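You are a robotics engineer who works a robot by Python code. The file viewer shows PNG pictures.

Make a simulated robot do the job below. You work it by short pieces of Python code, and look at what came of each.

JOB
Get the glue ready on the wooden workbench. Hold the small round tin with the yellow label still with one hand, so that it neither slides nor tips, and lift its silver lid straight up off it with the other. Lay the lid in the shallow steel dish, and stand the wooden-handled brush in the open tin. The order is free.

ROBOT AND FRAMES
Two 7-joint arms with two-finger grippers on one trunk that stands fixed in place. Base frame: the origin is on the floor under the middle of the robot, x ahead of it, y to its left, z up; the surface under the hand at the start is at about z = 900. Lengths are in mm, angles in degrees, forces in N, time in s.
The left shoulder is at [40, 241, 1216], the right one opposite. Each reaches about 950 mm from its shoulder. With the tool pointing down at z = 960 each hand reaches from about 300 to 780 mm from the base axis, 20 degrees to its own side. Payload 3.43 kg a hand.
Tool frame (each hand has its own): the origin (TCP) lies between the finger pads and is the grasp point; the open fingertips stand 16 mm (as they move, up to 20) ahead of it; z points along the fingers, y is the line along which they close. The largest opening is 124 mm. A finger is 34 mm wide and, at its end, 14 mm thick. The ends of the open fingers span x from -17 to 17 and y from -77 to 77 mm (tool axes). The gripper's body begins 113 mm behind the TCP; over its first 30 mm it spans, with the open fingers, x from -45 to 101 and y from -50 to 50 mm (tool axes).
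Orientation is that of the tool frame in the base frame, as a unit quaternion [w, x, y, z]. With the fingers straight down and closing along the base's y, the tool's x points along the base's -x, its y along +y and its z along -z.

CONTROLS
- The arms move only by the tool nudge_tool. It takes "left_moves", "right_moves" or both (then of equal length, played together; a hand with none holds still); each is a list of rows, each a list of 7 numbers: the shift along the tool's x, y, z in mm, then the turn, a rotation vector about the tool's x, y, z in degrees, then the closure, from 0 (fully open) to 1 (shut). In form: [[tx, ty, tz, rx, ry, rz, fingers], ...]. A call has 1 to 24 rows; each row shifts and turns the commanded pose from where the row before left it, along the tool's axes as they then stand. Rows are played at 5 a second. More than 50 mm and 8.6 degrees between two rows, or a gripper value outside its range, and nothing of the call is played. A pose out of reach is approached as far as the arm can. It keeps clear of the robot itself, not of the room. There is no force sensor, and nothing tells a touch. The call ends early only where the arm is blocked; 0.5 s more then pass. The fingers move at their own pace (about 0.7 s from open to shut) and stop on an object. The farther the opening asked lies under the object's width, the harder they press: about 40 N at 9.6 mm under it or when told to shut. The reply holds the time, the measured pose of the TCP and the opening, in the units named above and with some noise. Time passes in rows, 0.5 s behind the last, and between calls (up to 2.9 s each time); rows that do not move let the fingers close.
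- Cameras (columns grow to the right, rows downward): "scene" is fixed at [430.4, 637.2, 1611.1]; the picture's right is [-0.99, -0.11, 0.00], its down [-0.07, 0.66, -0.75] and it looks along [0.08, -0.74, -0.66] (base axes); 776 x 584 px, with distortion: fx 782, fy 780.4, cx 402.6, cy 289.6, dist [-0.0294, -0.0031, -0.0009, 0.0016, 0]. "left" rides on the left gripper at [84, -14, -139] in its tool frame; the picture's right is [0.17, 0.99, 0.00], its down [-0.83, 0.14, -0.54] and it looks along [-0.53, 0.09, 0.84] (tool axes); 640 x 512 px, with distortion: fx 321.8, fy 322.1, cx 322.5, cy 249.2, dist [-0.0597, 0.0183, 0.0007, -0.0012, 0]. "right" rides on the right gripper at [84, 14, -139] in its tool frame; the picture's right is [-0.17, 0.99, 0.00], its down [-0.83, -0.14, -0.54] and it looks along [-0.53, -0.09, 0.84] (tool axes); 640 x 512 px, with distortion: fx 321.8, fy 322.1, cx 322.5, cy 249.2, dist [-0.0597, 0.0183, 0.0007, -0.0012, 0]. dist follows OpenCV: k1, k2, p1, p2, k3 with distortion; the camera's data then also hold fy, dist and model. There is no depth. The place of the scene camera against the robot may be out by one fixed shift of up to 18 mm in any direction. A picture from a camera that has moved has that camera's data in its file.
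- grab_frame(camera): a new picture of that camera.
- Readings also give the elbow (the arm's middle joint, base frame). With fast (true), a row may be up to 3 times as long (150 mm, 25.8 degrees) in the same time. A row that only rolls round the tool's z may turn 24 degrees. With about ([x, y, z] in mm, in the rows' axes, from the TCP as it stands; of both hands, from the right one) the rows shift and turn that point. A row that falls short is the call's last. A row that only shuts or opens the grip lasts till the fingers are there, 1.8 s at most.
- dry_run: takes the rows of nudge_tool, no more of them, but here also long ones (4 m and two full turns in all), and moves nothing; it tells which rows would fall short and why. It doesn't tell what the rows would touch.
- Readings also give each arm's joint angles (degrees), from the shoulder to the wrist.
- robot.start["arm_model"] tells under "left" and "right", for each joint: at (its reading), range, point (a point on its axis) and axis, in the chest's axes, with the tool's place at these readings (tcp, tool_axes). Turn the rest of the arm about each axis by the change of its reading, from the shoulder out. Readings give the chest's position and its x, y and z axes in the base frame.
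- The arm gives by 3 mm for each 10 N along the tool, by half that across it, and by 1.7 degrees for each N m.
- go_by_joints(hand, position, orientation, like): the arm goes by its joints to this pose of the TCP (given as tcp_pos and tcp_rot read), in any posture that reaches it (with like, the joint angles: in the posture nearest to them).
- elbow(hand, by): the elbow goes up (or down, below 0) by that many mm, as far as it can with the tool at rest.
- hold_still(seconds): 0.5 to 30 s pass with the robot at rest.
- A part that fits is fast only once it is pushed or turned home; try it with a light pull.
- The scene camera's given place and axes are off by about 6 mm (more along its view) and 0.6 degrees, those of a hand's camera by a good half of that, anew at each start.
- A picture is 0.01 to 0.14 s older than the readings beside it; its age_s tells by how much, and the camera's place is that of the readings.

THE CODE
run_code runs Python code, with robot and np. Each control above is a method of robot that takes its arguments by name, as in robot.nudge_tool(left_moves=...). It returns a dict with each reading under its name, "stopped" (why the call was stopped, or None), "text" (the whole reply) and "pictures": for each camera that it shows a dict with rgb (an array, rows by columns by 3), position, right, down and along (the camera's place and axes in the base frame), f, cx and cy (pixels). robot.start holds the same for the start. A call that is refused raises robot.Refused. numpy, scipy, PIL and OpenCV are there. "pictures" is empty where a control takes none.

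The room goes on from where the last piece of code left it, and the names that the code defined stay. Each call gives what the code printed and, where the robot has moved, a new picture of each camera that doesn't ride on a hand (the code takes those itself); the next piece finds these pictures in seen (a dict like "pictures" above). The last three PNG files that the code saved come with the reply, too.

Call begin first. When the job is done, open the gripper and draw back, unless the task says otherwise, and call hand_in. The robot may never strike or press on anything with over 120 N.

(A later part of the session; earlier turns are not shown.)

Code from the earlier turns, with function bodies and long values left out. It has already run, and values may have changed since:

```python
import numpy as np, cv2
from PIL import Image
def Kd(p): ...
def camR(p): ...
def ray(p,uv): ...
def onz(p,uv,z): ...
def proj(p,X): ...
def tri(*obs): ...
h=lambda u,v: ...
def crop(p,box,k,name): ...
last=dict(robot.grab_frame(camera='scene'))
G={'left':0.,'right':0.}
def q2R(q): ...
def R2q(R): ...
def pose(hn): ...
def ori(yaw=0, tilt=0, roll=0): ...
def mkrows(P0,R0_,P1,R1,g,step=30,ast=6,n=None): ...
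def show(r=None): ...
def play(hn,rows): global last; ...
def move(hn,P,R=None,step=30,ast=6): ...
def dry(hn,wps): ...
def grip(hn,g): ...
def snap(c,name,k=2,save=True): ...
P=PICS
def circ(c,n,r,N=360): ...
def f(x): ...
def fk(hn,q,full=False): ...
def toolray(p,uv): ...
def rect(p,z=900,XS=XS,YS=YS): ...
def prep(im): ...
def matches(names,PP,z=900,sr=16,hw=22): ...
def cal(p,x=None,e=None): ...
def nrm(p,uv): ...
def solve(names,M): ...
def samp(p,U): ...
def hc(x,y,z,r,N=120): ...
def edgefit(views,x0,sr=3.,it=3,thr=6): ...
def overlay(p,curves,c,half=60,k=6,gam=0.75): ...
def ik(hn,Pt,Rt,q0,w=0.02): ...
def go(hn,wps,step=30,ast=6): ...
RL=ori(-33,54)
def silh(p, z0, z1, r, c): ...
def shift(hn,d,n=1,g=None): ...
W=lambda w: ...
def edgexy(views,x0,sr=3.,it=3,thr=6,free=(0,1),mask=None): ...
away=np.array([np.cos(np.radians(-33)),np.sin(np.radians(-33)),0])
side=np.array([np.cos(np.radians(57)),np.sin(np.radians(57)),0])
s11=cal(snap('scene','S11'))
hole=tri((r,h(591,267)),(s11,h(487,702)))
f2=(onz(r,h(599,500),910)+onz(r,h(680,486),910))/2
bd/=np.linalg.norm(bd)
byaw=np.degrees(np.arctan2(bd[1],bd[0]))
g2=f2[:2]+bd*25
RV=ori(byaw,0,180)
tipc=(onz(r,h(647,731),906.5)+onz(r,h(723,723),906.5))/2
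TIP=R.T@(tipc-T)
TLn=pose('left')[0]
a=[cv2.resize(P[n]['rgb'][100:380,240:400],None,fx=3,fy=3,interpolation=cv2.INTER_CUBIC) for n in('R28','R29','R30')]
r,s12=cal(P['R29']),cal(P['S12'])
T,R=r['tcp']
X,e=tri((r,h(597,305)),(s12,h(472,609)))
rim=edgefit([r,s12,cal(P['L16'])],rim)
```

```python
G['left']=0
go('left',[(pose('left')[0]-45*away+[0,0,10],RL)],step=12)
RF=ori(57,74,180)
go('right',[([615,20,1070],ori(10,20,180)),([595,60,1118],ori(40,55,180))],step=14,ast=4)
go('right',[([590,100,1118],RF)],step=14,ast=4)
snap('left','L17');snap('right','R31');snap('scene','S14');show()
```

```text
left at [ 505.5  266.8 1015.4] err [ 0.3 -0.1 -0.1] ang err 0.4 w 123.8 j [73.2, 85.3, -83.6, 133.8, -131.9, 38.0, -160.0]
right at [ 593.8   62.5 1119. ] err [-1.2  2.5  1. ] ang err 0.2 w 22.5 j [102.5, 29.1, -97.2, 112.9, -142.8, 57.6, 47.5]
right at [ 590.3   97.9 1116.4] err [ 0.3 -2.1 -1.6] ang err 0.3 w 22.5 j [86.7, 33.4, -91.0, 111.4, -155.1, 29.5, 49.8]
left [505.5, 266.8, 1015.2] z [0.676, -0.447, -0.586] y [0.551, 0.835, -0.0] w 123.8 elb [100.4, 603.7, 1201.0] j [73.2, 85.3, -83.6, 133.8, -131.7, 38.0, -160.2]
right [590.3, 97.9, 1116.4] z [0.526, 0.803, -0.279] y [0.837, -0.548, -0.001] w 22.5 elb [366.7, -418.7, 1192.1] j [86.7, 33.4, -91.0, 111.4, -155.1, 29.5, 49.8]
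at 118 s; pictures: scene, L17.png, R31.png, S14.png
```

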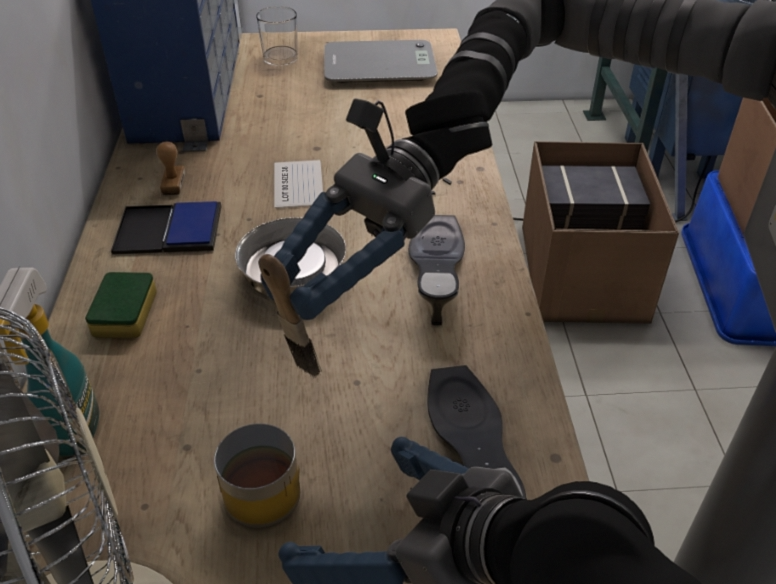

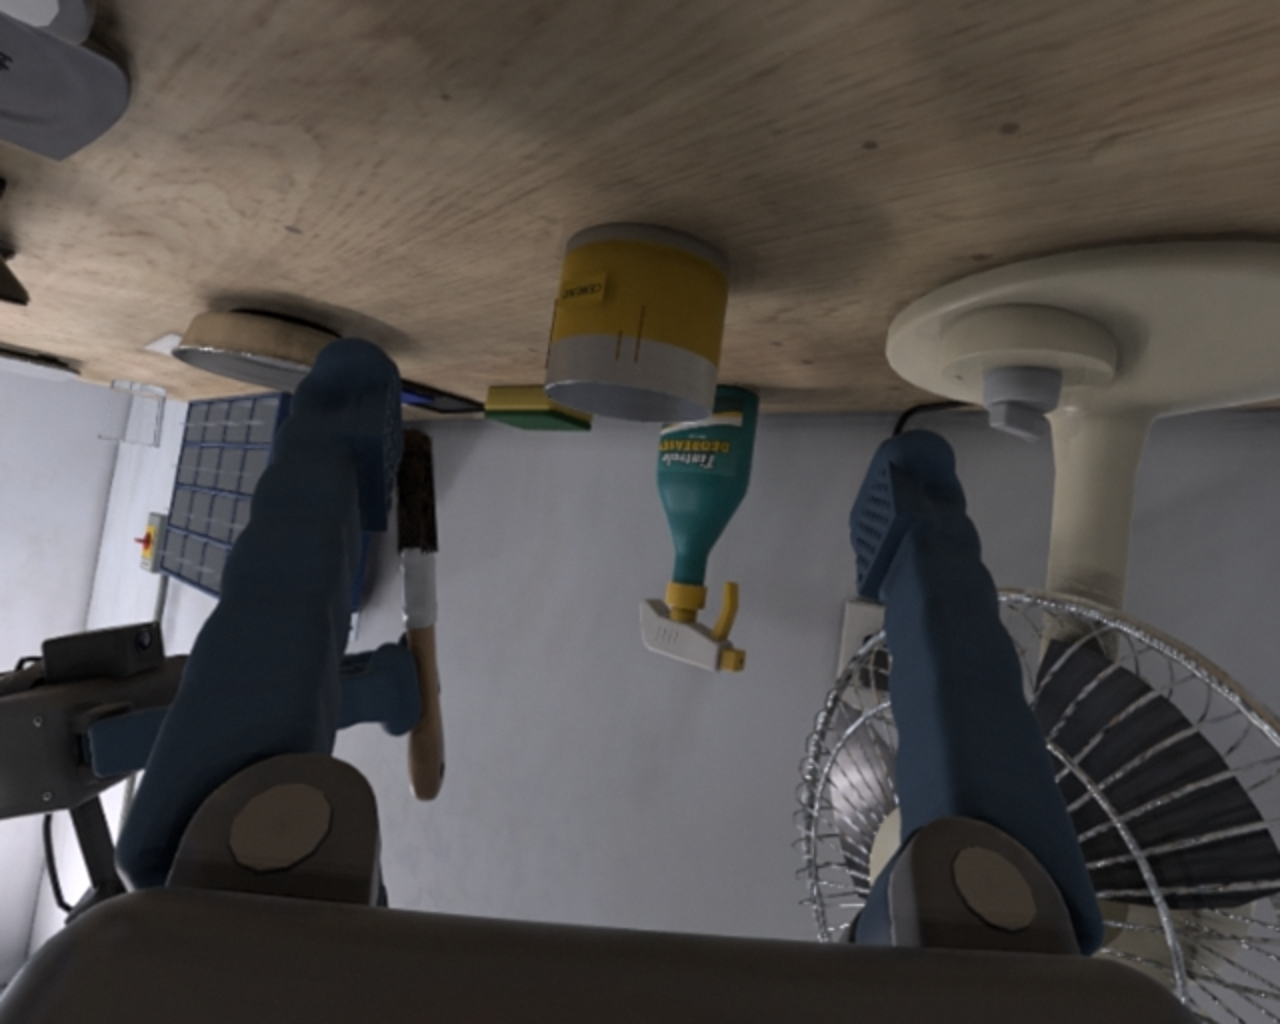

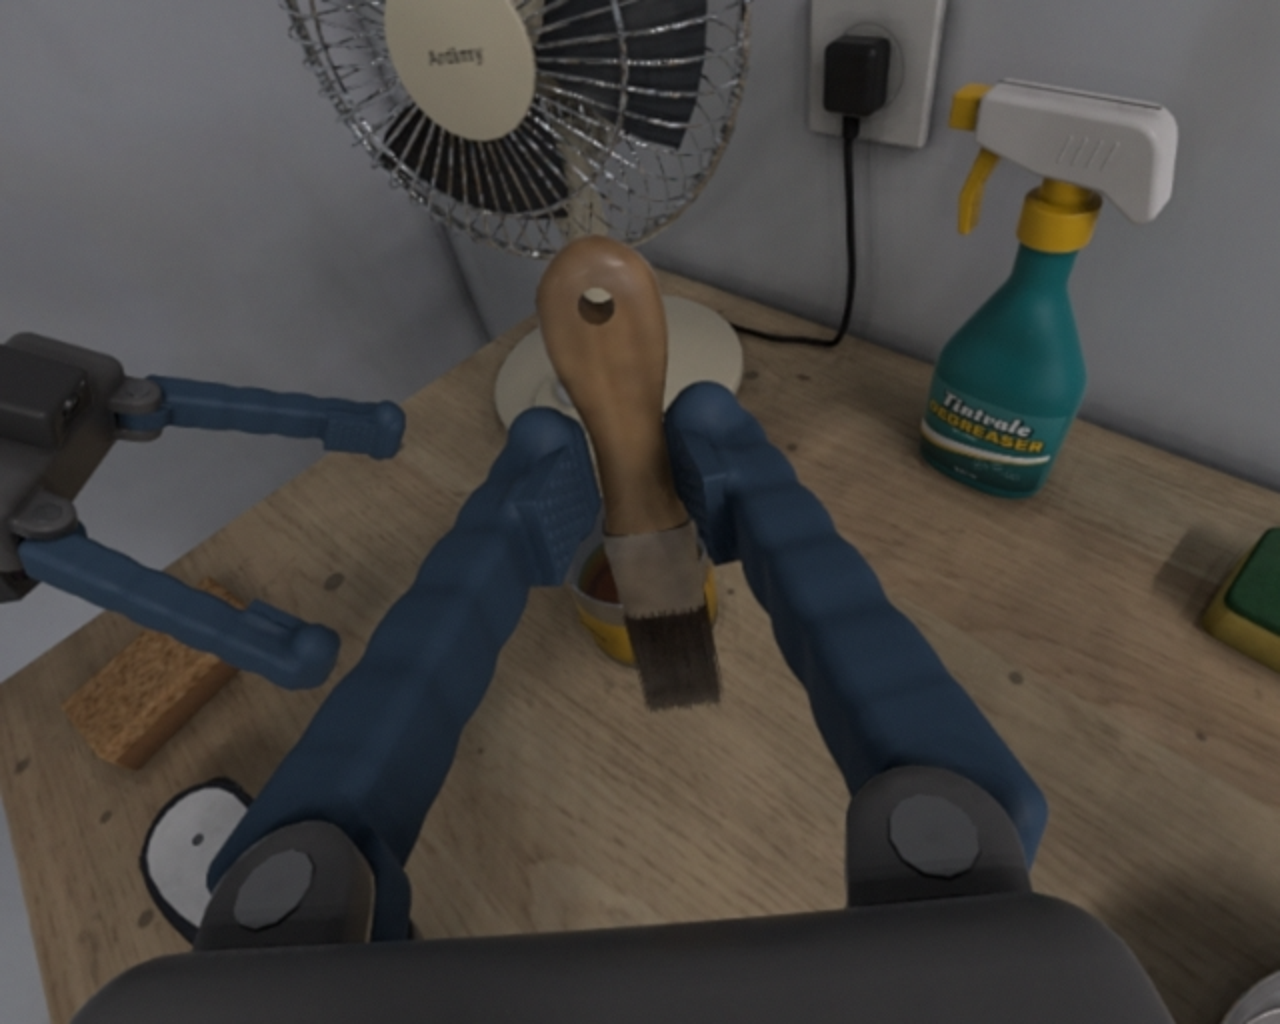

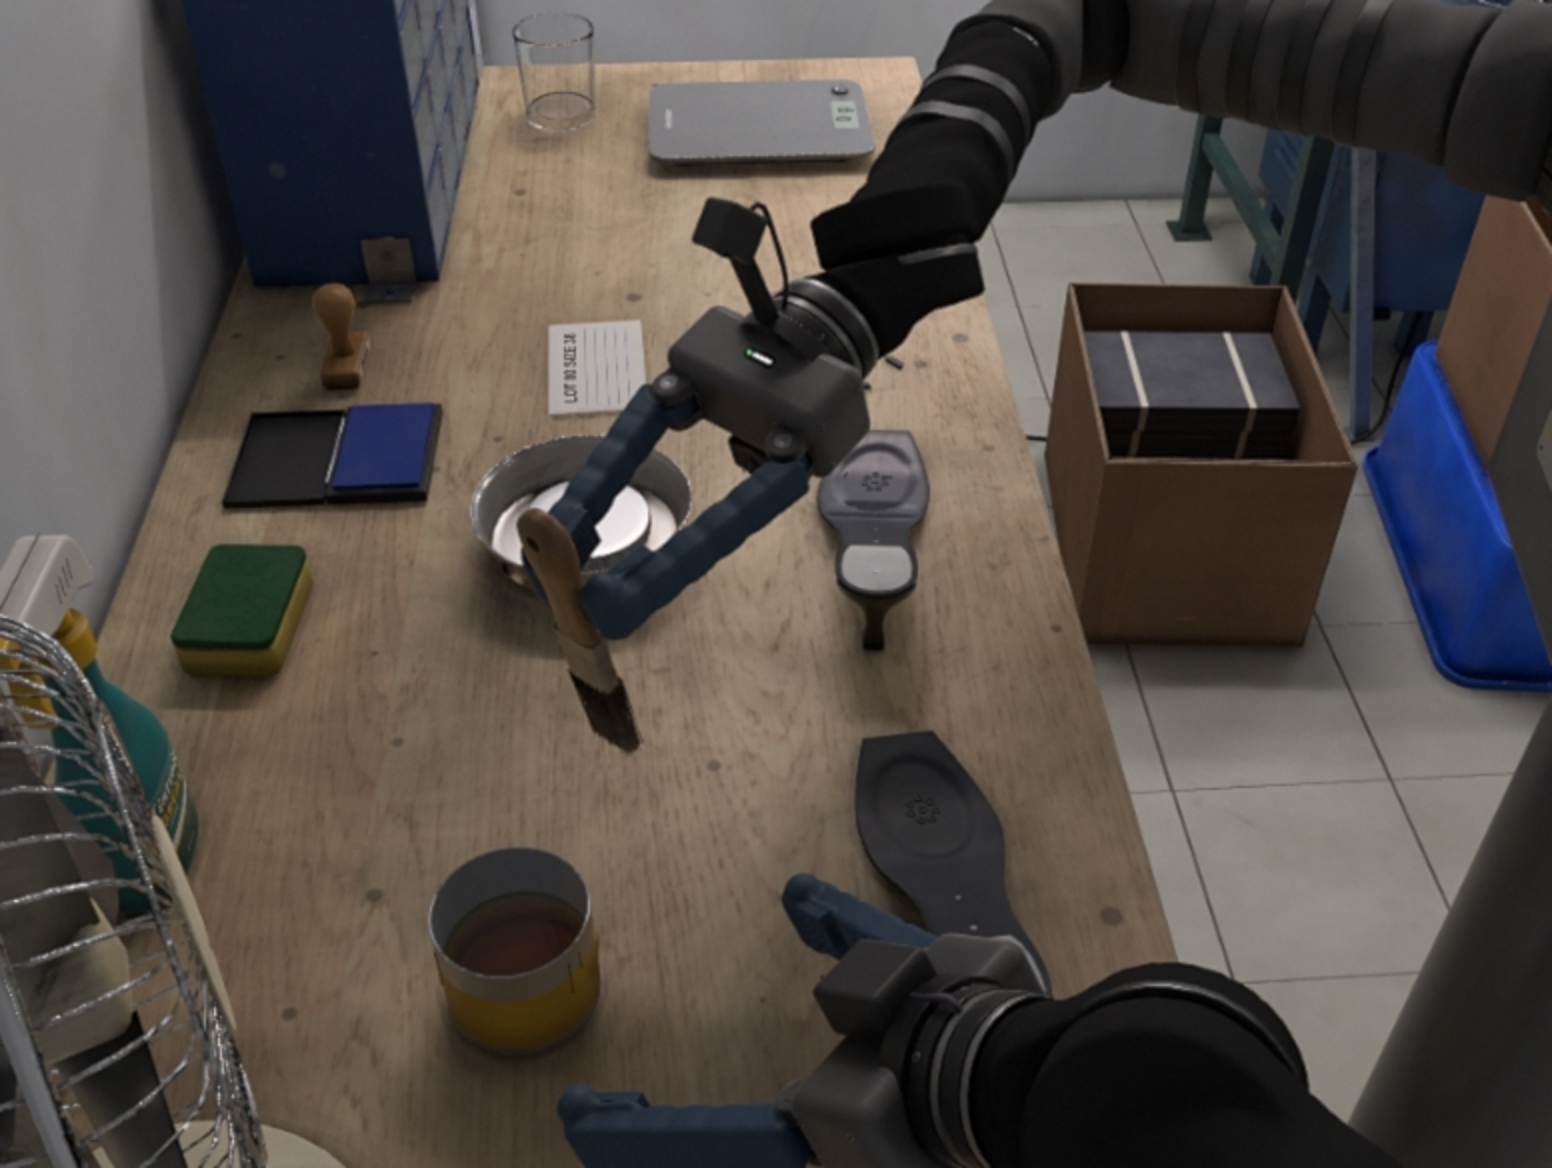

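```python
r,l,sc=cal(P['R31']),cal(P['L17']),cal(P['S14']);T,R=r['tcp']
X1,e=tri((r,h(685,708)),(l,h(416,432)),(sc,h(622,742)));print('tip',X1,R.T@(X1-T),e)
X2,e=tri((r,h(592,238)),(l,h(426,799)),(sc,h(531,512)));print('end',X2,R.T@(X2-T),e)
u=(X2-X1)/np.linalg.norm(X2-X1);print('lean',np.degrees(np.arccos(u[2])),np.linalg.norm(X2-X1))
TIP=R.T@(X1-T);UB=R.T@u;print(UB.round(3).tolist())
rim=edgefit([sc,l,cal(P['R29']),cal(P['L16'])],rim)
def brushpose(yaw,tilt,gap,ztip):
    R=ori(yaw,tilt,180);hh=np.array([np.cos(np.radians(yaw)),np.sin(np.radians(yaw)),0]);u=R@UB
    tn=(u@hh)/u[2];th=np.arctan(tn)
    a=35.8-gap-6.5/np.cos(th)-(rim[2]-ztip)*tn
    tip=np.r_[rim[:2],ztip]+a*hh
    return tip-R@TIP,R,np.degrees(th),a
for yw in(57,65,72):
    Pf,Rf,th,a=brushpose(yw,73,1,905);q,e=ik('right',Pf,Rf,last['right_joint angles']);print(yw,Pf,round(th,1),round(a,1),q,round(e,1))
    dry('right',[(Pf+[0,0,95],Rf),(Pf+[0,0,45],Rf),(Pf,Rf),(Pf-60*Rf[:,2],Rf)])
```

```text
tip [586.9  93.9 993.5] [-119.5   -0.5   29.3] [2.5 3.5 2.5]
end [ 607.3  121.2 1171.4] [60.8  1.4 12.3] [1.5 1.8 0.8]
lean 10.844560875571647 181.12125211077975
[0.996, 0.01, -0.094]
[623.3 192.8 971.   38.7] n 311 med 0.27
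57 [ 635.4  210.6 1027.8] 11.6 14.6 [  76.5   13.8  -90.6   88.3 -162.2   25.3   49.6] 0.0
every row is in reach
65 [ 632.8  212.1 1027.8] 11.6 14.6 [  84.    13.7 -100.3   84.  -148.4    9.    50.8] 0.0
every row is in reach
72 [ 630.4  213.1 1027.8] 11.6 14.6 [  90.5   11.6 -110.1   79.1 -148.3   -6.5   64.3] 0.0
every row is in reach
at 118 s; pictures: scene
```

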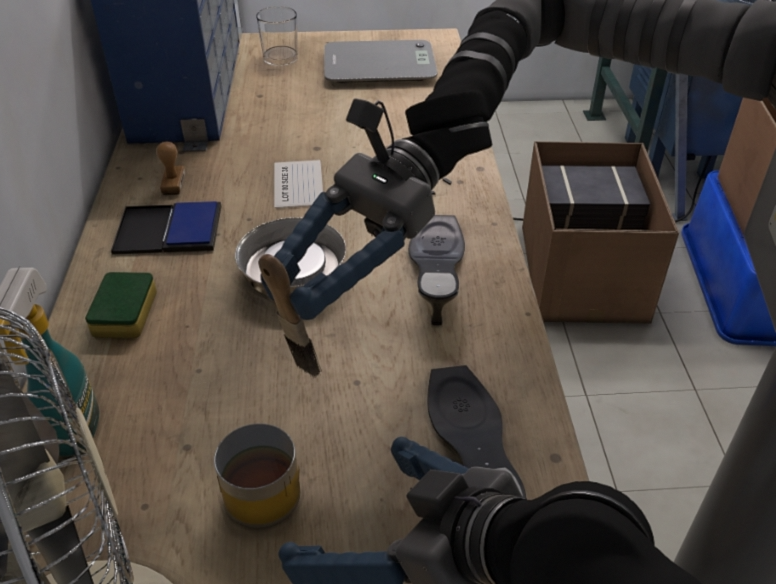

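```python
Pf,RF,th,a=brushpose(57,72,9,905);print(Pf,th,a)
go('right',[(Pf+[0,0,92],RF)],step=10,ast=3)
snap('left','L18',save=False);snap('scene','S15',save=False)
T,R=pose('right');print('tip',T+R@TIP,'rim',rim)
go('right',[(Pf+[0,0,50],RF)],step=6,ast=3)
snap('left','L19');snap('right','R32');snap('scene','S16');show()
```

```text
[ 631.6  204.6 1027.7] 12.607231235408104 5.372123138398345
right at [ 631.1  206.5 1119.5] err [-0.5  1.9 -0.2] ang err 0.1 w 22.5 j [89.5, 15.1, -92.5, 92.5, -149.0, 29.4, 47.1]
tip [625.8 198.9 996.8] rim [623.3 192.8 971.   38.7]
right at [ 632.6  206.5 1078.9] err [1.  1.9 1.2] ang err 0.1 w 22.5 j [83.4, 15.0, -91.2, 91.6, -154.0, 28.7, 46.6]
left [505.6, 266.8, 1015.2] z [0.678, -0.443, -0.586] y [0.548, 0.837, 0.002] w 123.8 elb [100.4, 603.7, 1201.0] j [73.2, 85.3, -83.6, 133.8, -131.7, 38.0, -160.2]
right [632.6, 206.5, 1078.9] z [0.517, 0.798, -0.311] y [0.839, -0.544, 0.001] w 22.5 elb [397.5, -307.8, 1170.5] j [83.4, 15.0, -91.2, 91.6, -154.0, 28.7, 46.6]
at 123 s; pictures: scene, L19.png, R32.png, S16.png
```

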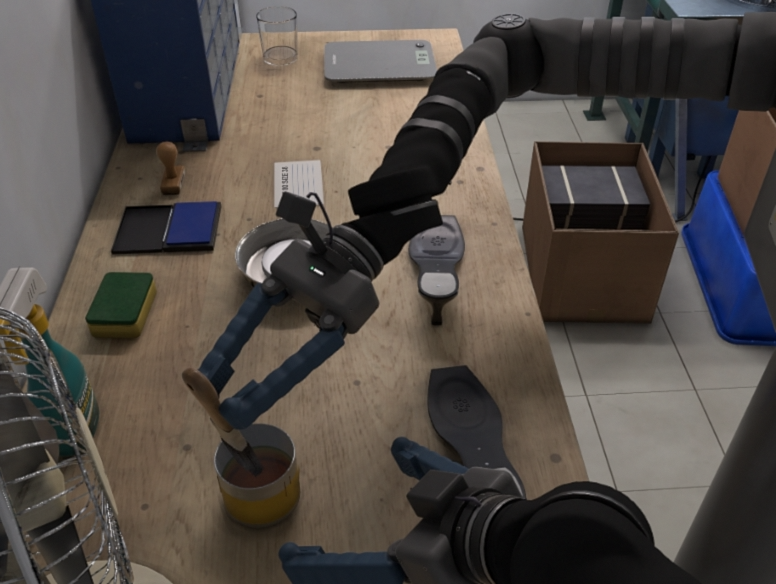

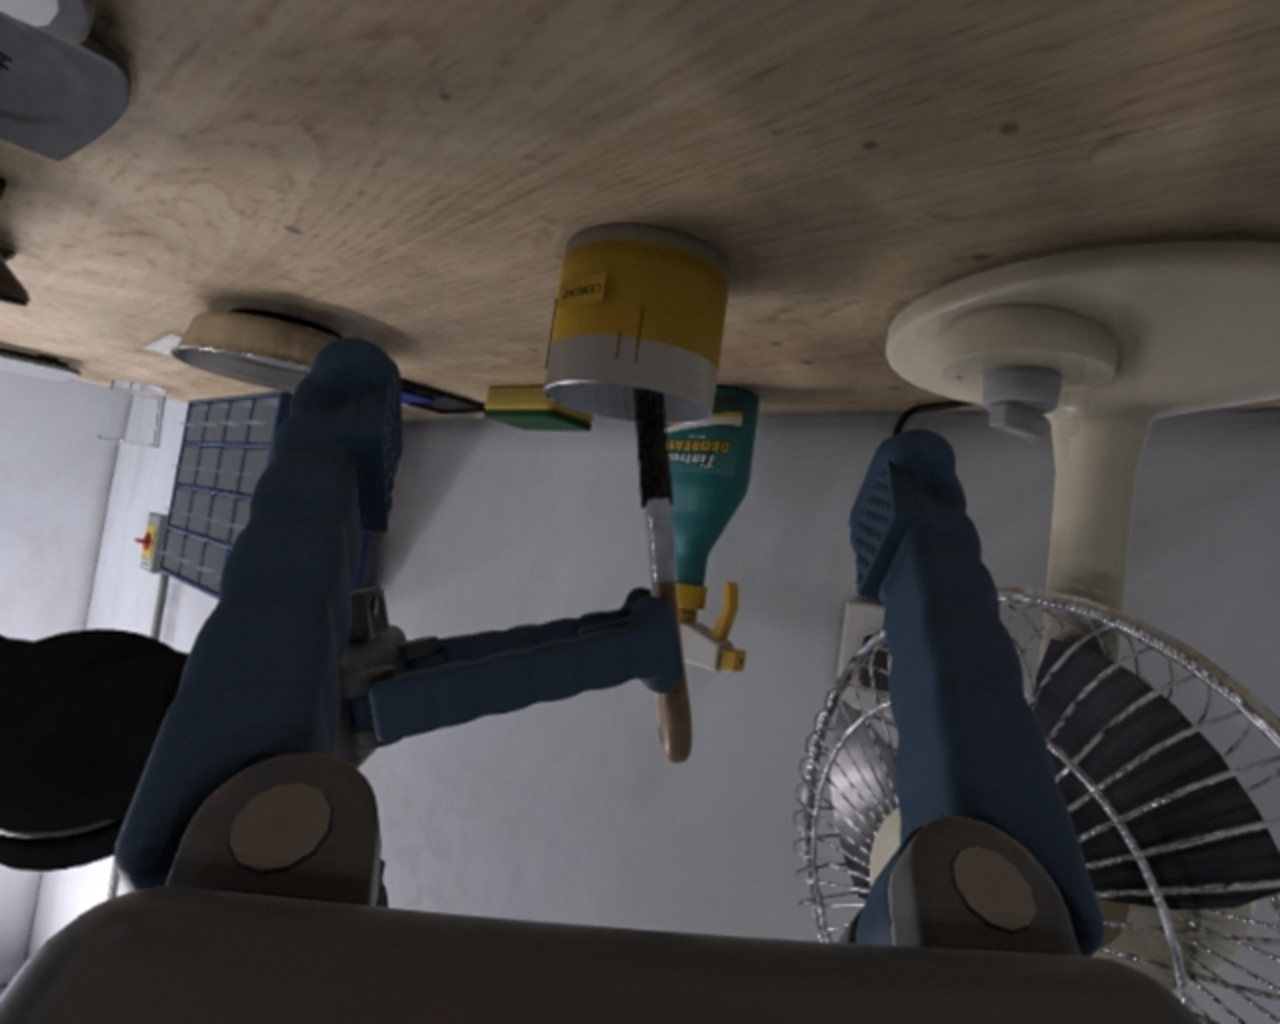

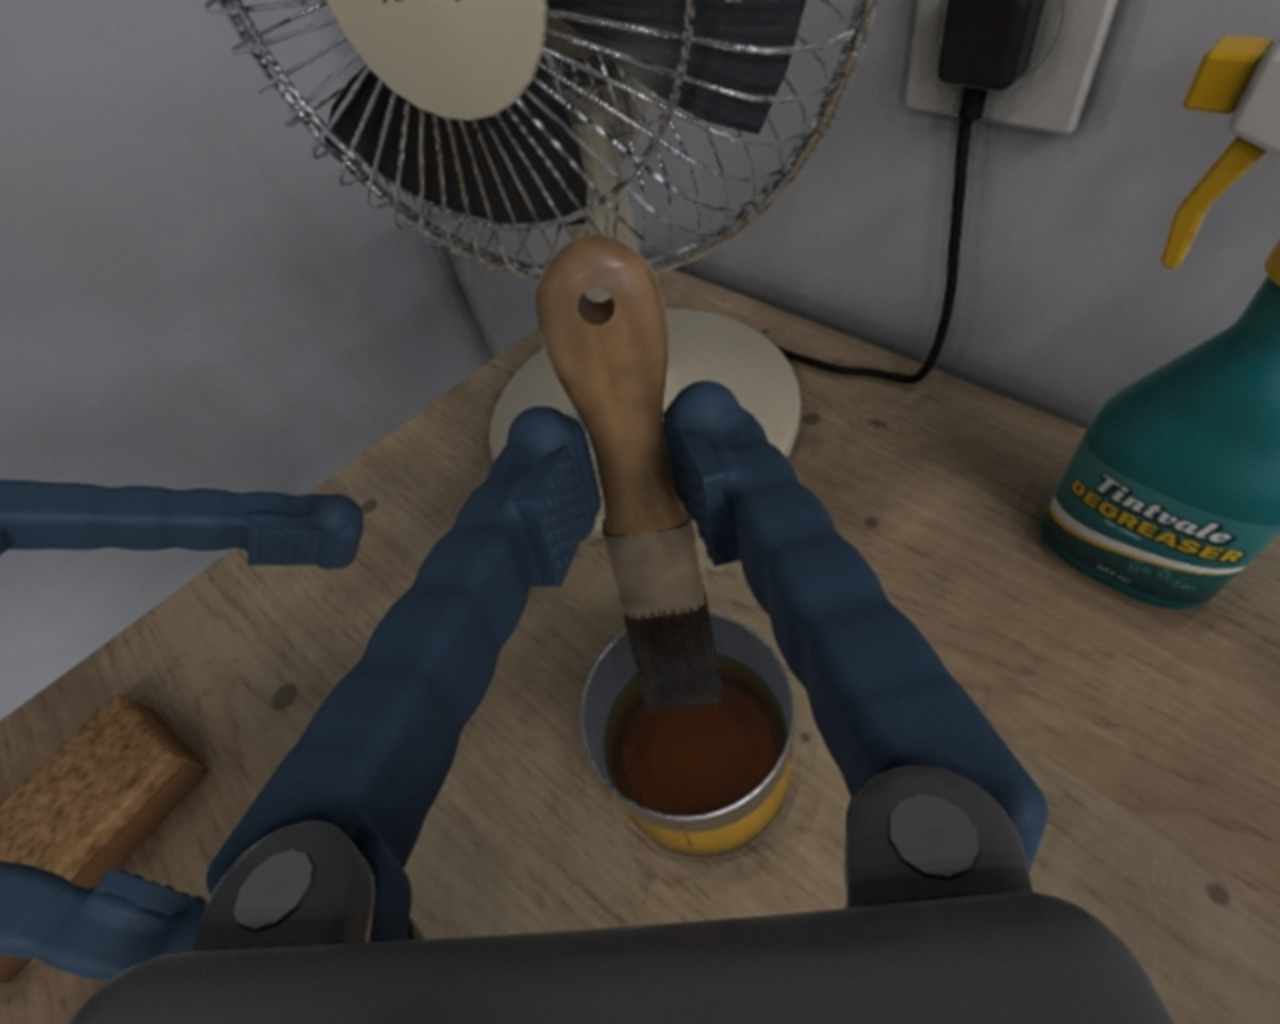

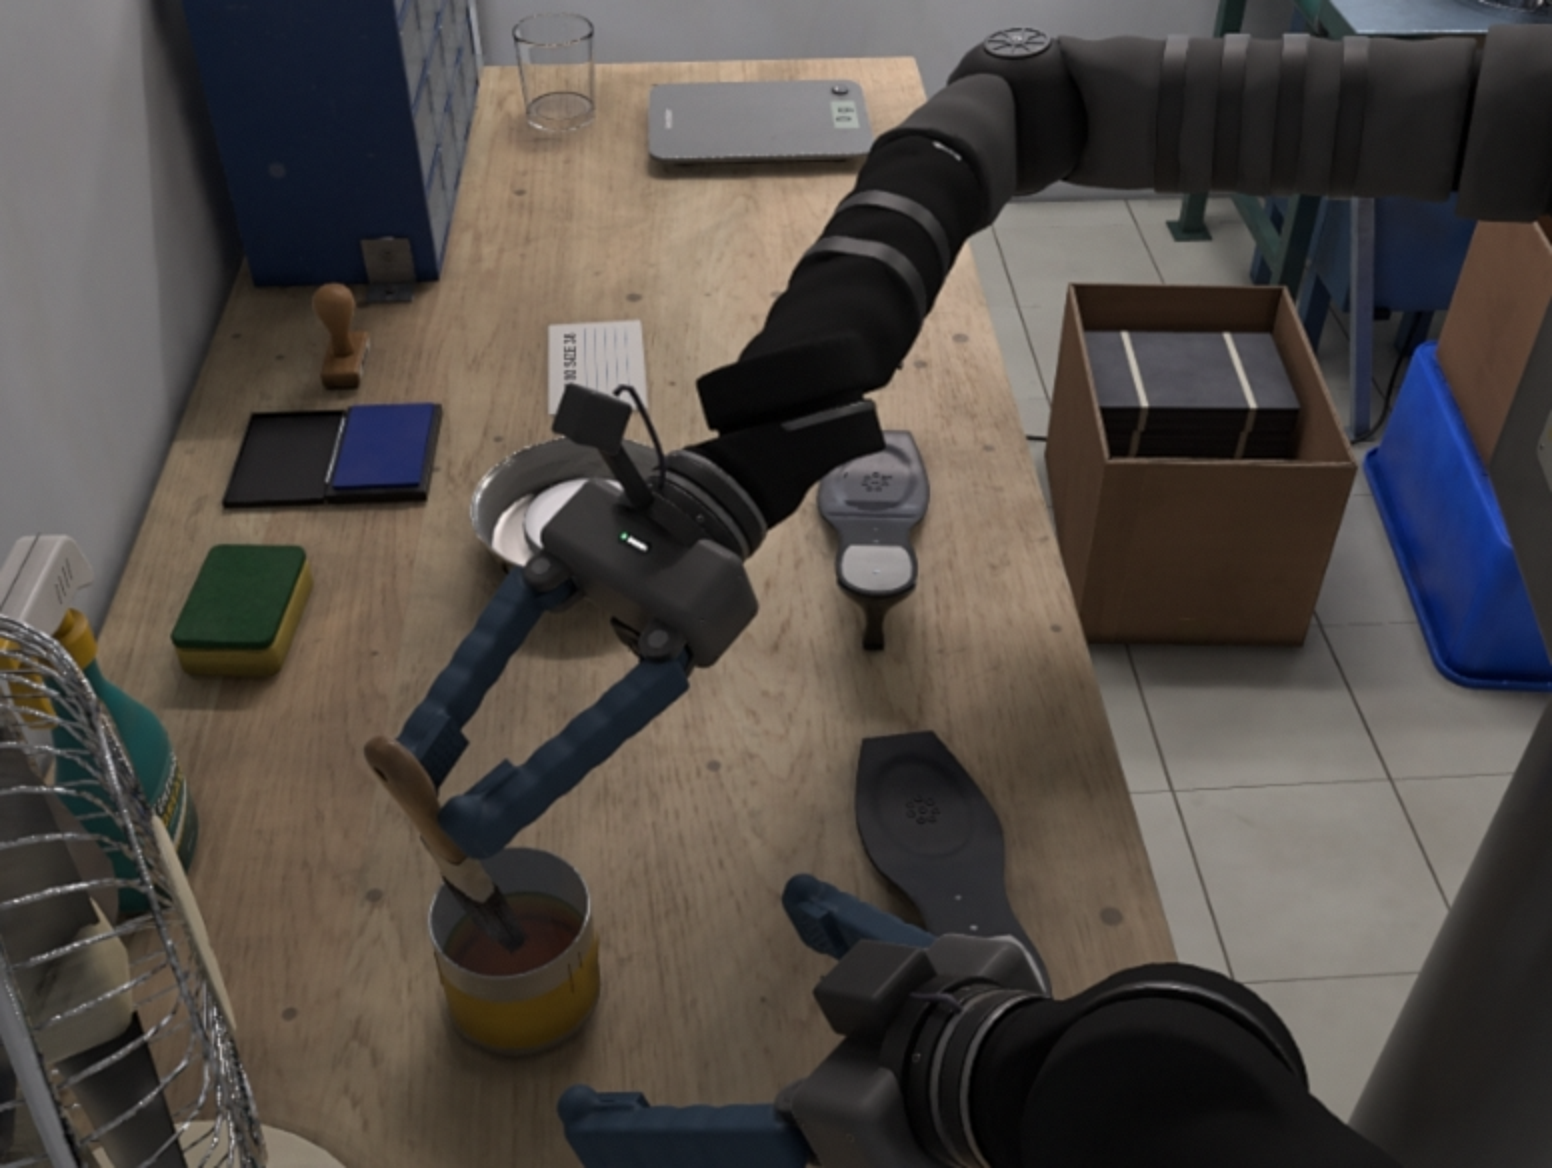

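```python
def brushshift(a,b):
    A=cv2.cvtColor(a['rgb'],cv2.COLOR_RGB2GRAY).astype(np.float32);B=cv2.cvtColor(b['rgb'],cv2.COLOR_RGB2GRAY).astype(np.float32);out=[]
    for (y0,y1,x0,x1) in((140,170,284,312),(258,274,306,342)):
        t=cv2.resize(A[y0:y1,x0:x1],None,fx=4,fy=4,interpolation=cv2.INTER_CUBIC);S=cv2.resize(B[y0-8:y1+8,x0-3:x1+3],None,fx=4,fy=4,interpolation=cv2.INTER_CUBIC)
        c=cv2.matchTemplate(S,t,cv2.TM_CCOEFF_NORMED);u,v=np.unravel_index(c.argmax(),c.shape);out.append((float(u/4-8),float(v/4-3)))
    return out
for dz in(-18,-8,-8,-6):
    z0=pose('right')[0][2];shift('right',[0,0,dz],n=max(2,int(-dz/3)))
    p=snap('right','tmp',save=False);T,R=pose('right');bs=brushshift(P['R32'],p);print('   tip',T+R@TIP,bs)
    if z0-T[2]<-dz-3 or abs(bs[0][0])>1.5: print('contact');break
l=cal(snap('left','L20',save=False));r=cal(snap('right','R33'))
crop(l,(250,100,390,350),6,'a.png');show()
```

```text
right [ 632.7  204.9 1059.5] 22.5
   tip [627.4 197.3 936.8] [(0.0, 0.0), (0.0, 0.0)]
right [ 632.9  204.8 1052.4] 22.5
   tip [627.6 197.2 929.7] [(0.0, 0.0), (-0.25, 0.0)]
right [ 632.8  205.3 1043.7] 22.5
   tip [627.5 197.7 921. ] [(0.0, 0.0), (-0.25, 0.0)]
right [ 632.2  204.2 1038.4] 22.5
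   tip [627.1 196.7 915.7] [(0.25, 0.0), (-0.25, 0.0)]
left [505.5, 266.8, 1015.2] z [0.678, -0.443, -0.586] y [0.548, 0.837, 0.002] w 123.8 elb [100.4, 603.7, 1201.0] j [73.2, 85.3, -83.6, 133.8, -131.7, 38.0, -160.2]
right [632.2, 204.2, 1038.4] z [0.518, 0.798, -0.309] y [0.839, -0.544, 0.002] w 22.5 elb [393.2, -304.0, 1128.9] j [75.7, 14.8, -87.3, 90.1, -156.4, 28.6, 40.9]
at 127 s; pictures: scene, R33.png, a.png
```

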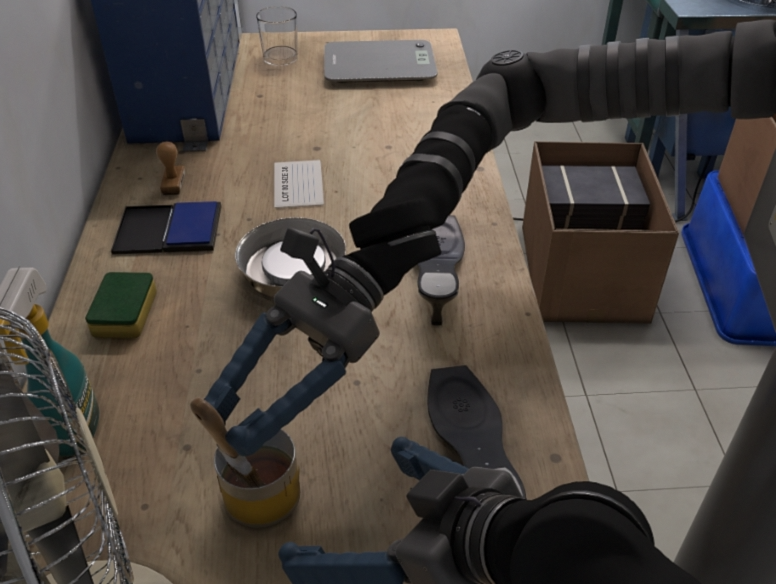

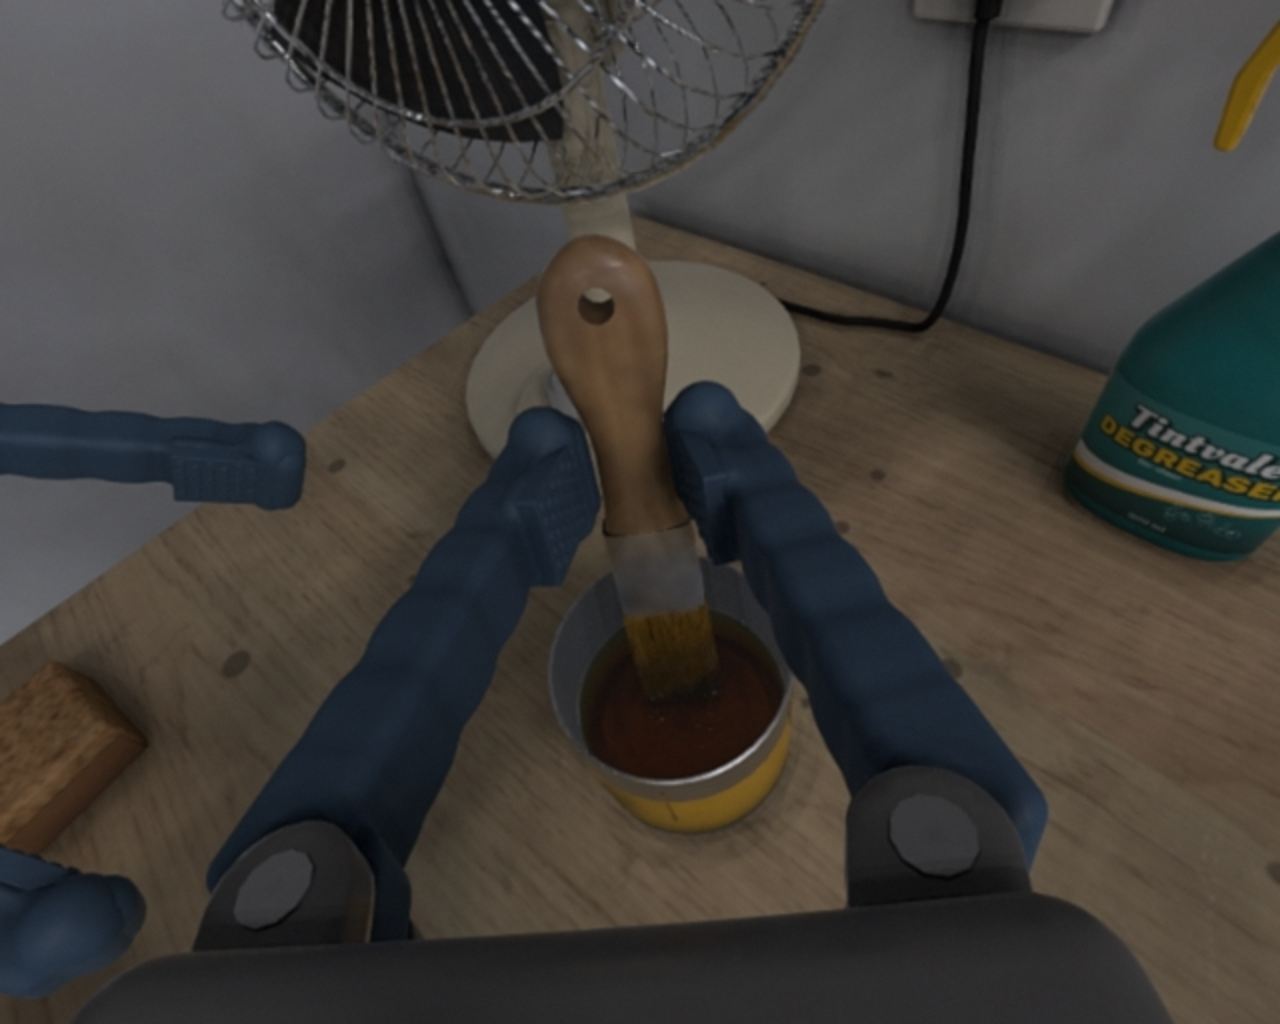

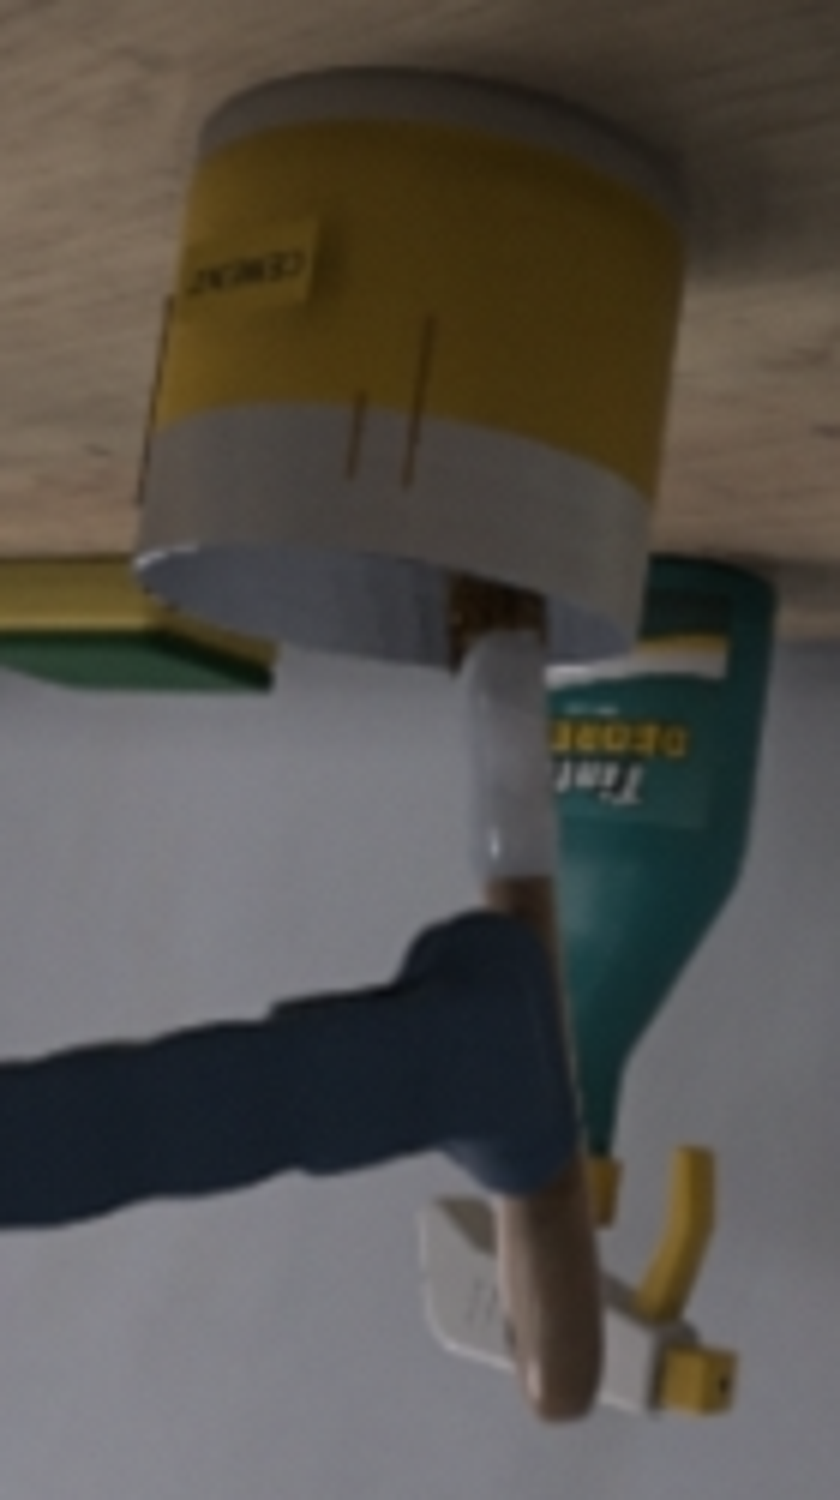

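```python
shift('right',6.0*side,n=3)
for i in range(6):
    z0=pose('right')[0][2];shift('right',[0,0,-2.5],n=2)
    p=snap('right','tmp',save=False);T,R=pose('right');bs=brushshift(P['R33'],p);tp=T+R@TIP;print('   tip',tp,bs,np.degrees(np.arccos(-R[2,2])).round(1))
    if z0-T[2]<0.9 or abs(bs[0][0])>0.9 or abs(bs[1][0])>0.9 or tp[2]<902: print('contact?');break
l=cal(snap('left','L21',save=False));r=cal(snap('right','R34'))
crop(l,(250,100,390,350),6,'a.png');show()
```

```text
right [ 634.6  209.1 1036.4] 22.5
right [ 635.   210.  1033.9] 22.5
   tip [629.7 202.4 911.2] [(0.0, 0.0), (0.0, 0.0)] 71.9
right [ 635.2  209.1 1033.4] 22.5
   tip [629.9 201.5 910.7] [(0.0, 0.0), (0.0, 0.0)] 71.9
contact?
left [505.5, 266.8, 1015.2] z [0.678, -0.443, -0.586] y [0.548, 0.837, 0.002] w 123.8 elb [100.4, 603.7, 1201.0] j [73.2, 85.3, -83.6, 133.8, -131.7, 38.0, -160.2]
right [635.2, 209.1, 1033.4] z [0.519, 0.796, -0.311] y [0.838, -0.546, 0.002] w 22.5 elb [391.7, -298.7, 1124.9] j [75.1, 13.9, -87.3, 88.7, -156.3, 28.0, 40.6]
at 130 s; pictures: scene, R34.png, a.png
```

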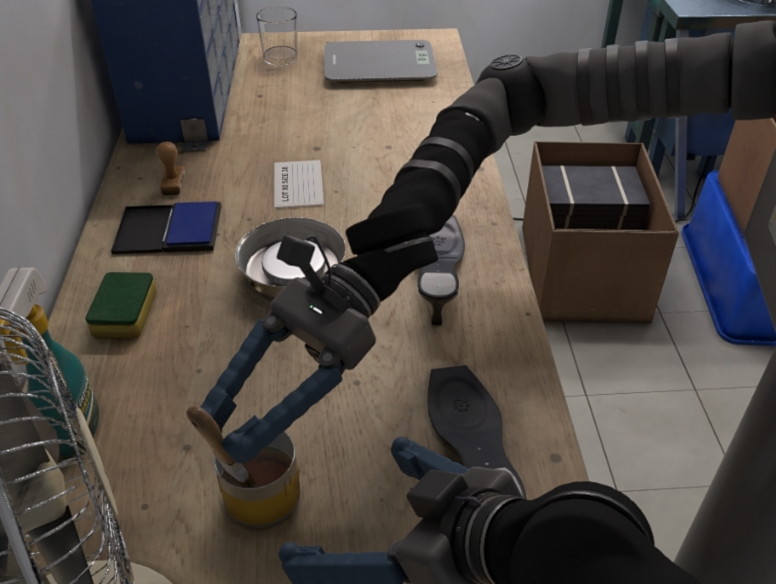

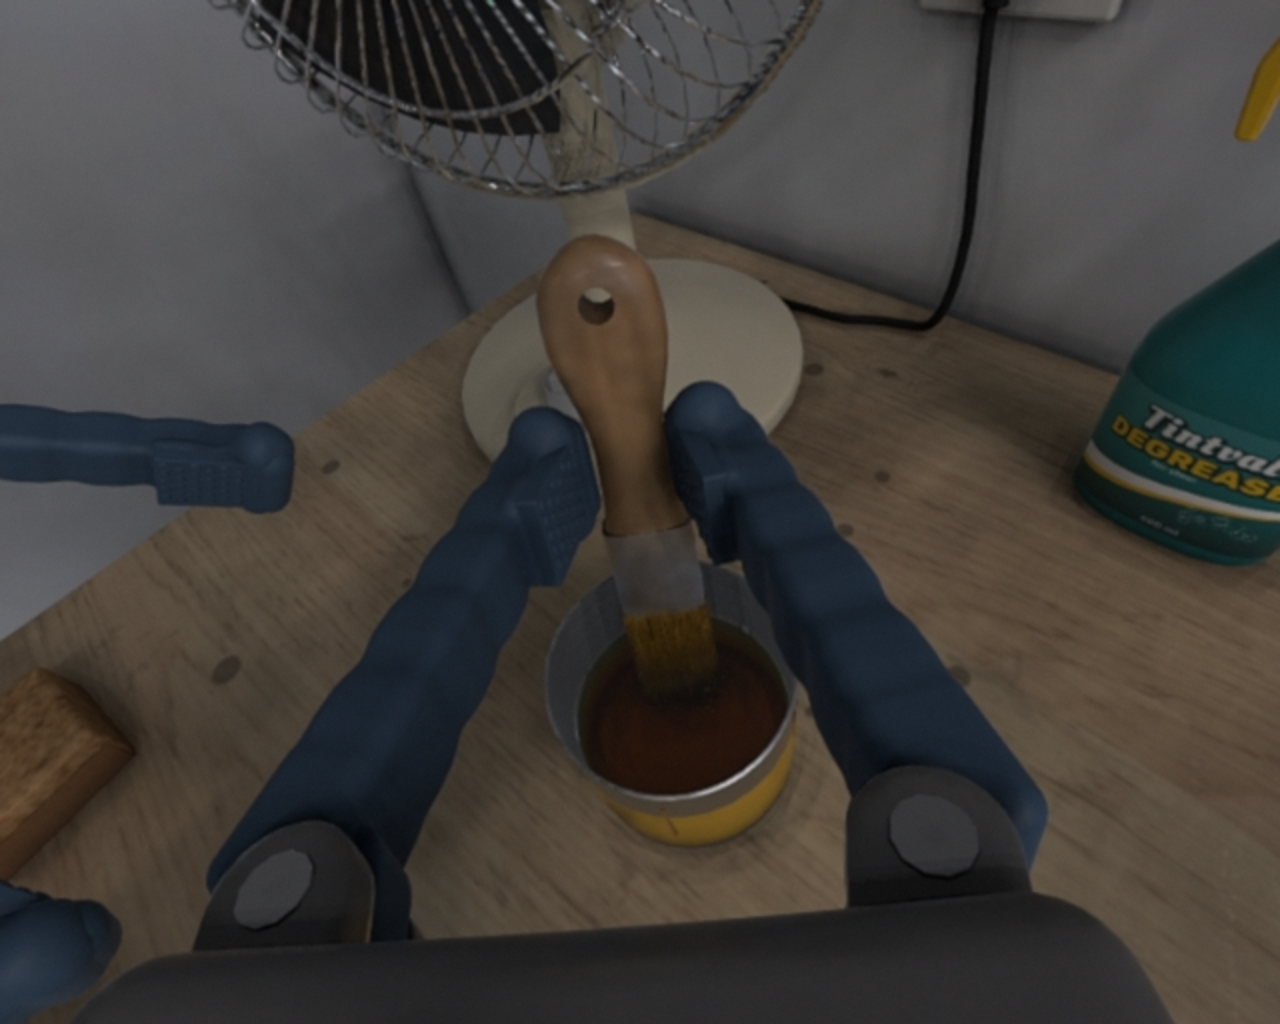

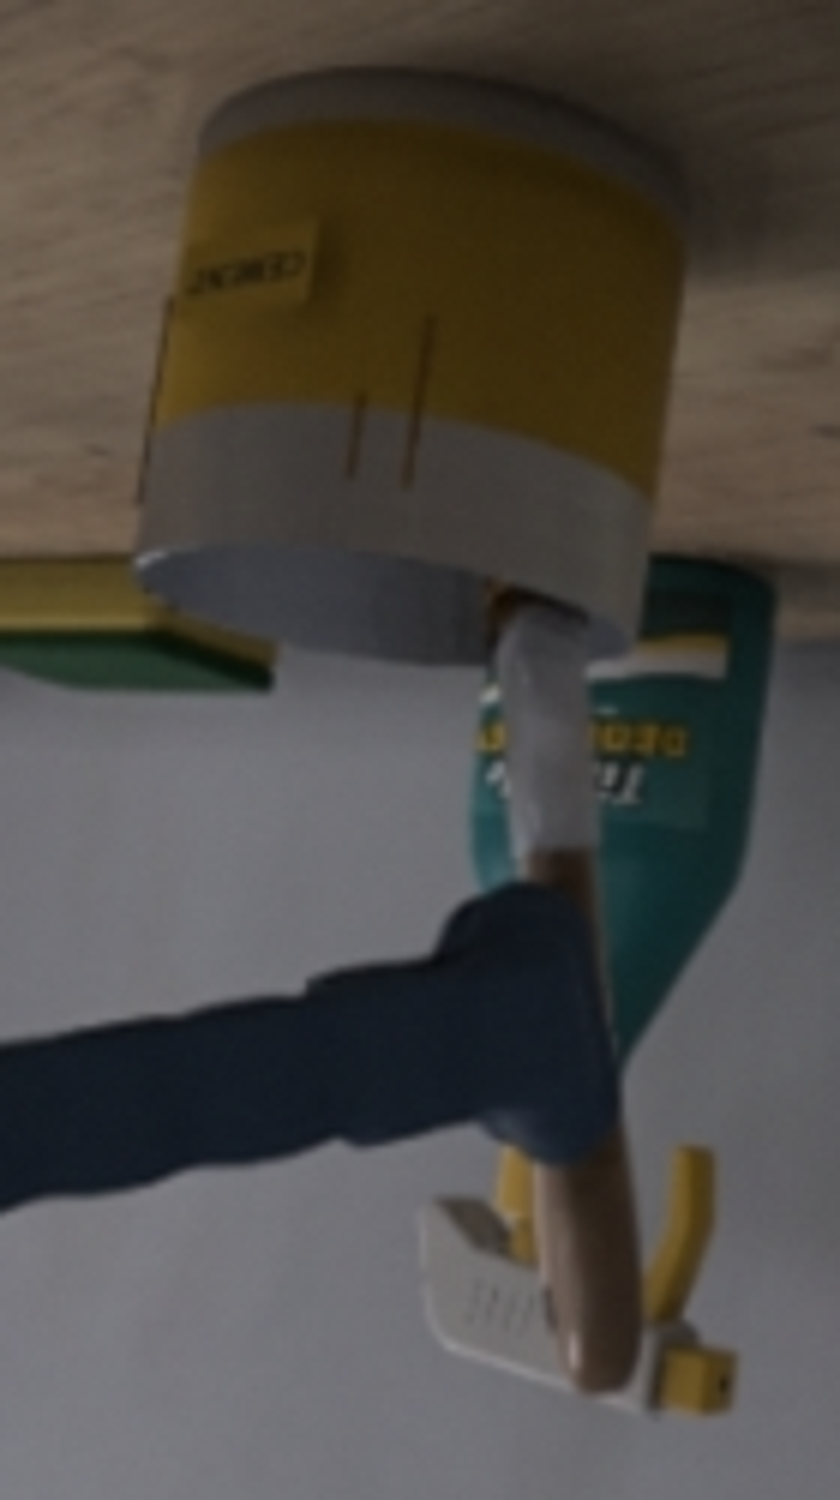

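```python
cmd=0;zs=pose('right')[0][2]
for i in range(5):
    shift('right',[0,0,-2],n=2);cmd+=2
    p=snap('right','tmp',save=False);T,R=pose('right');bs=brushshift(P['R33'],p);tp=T+R@TIP;lag=cmd-(zs-T[2]);print('   tip',tp,bs,'lag',round(lag,1))
    if lag>1.5 or abs(bs[0][0])>0.9 or abs(bs[1][0])>0.9 or tp[2]<902: print('contact?');break
l=cal(snap('left','L22',save=False));r=cal(snap('right','R35'))
crop(l,(250,100,390,350),6,'a.png');show()
```

```text
right [ 634.9  209.8 1031.9] 22.5
   tip [629.6 202.2 909.2] [(0.0, 0.0), (0.0, -0.25)] lag 0.5
right [ 635.6  209.5 1027.7] 22.5
   tip [630.3 201.9 905. ] [(0.0, 0.0), (0.0, -0.25)] lag -1.7
right [ 636.5  212.1 1027.1] 22.5
   tip [631.1 204.7 904.4] [(0.0, 0.0), (0.0, -0.25)] lag -0.3
right [ 636.6  212.1 1027. ] 22.5
   tip [631.5 204.6 904.3] [(0.0, 0.0), (0.0, 0.0)] lag 1.6
contact?
left [505.4, 266.7, 1015.3] z [0.678, -0.443, -0.586] y [0.548, 0.837, 0.002] w 123.8 elb [100.4, 603.7, 1201.0] j [73.2, 85.3, -83.6, 133.8, -131.7, 38.0, -160.2]
right [636.6, 212.1, 1027.0] z [0.518, 0.798, -0.309] y [0.839, -0.544, 0.002] w 22.5 elb [389.3, -297.4, 1112.0] j [73.1, 13.5, -85.6, 88.2, -155.9, 28.4, 37.7]
at 134 s; pictures: scene, R35.png, a.png
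```

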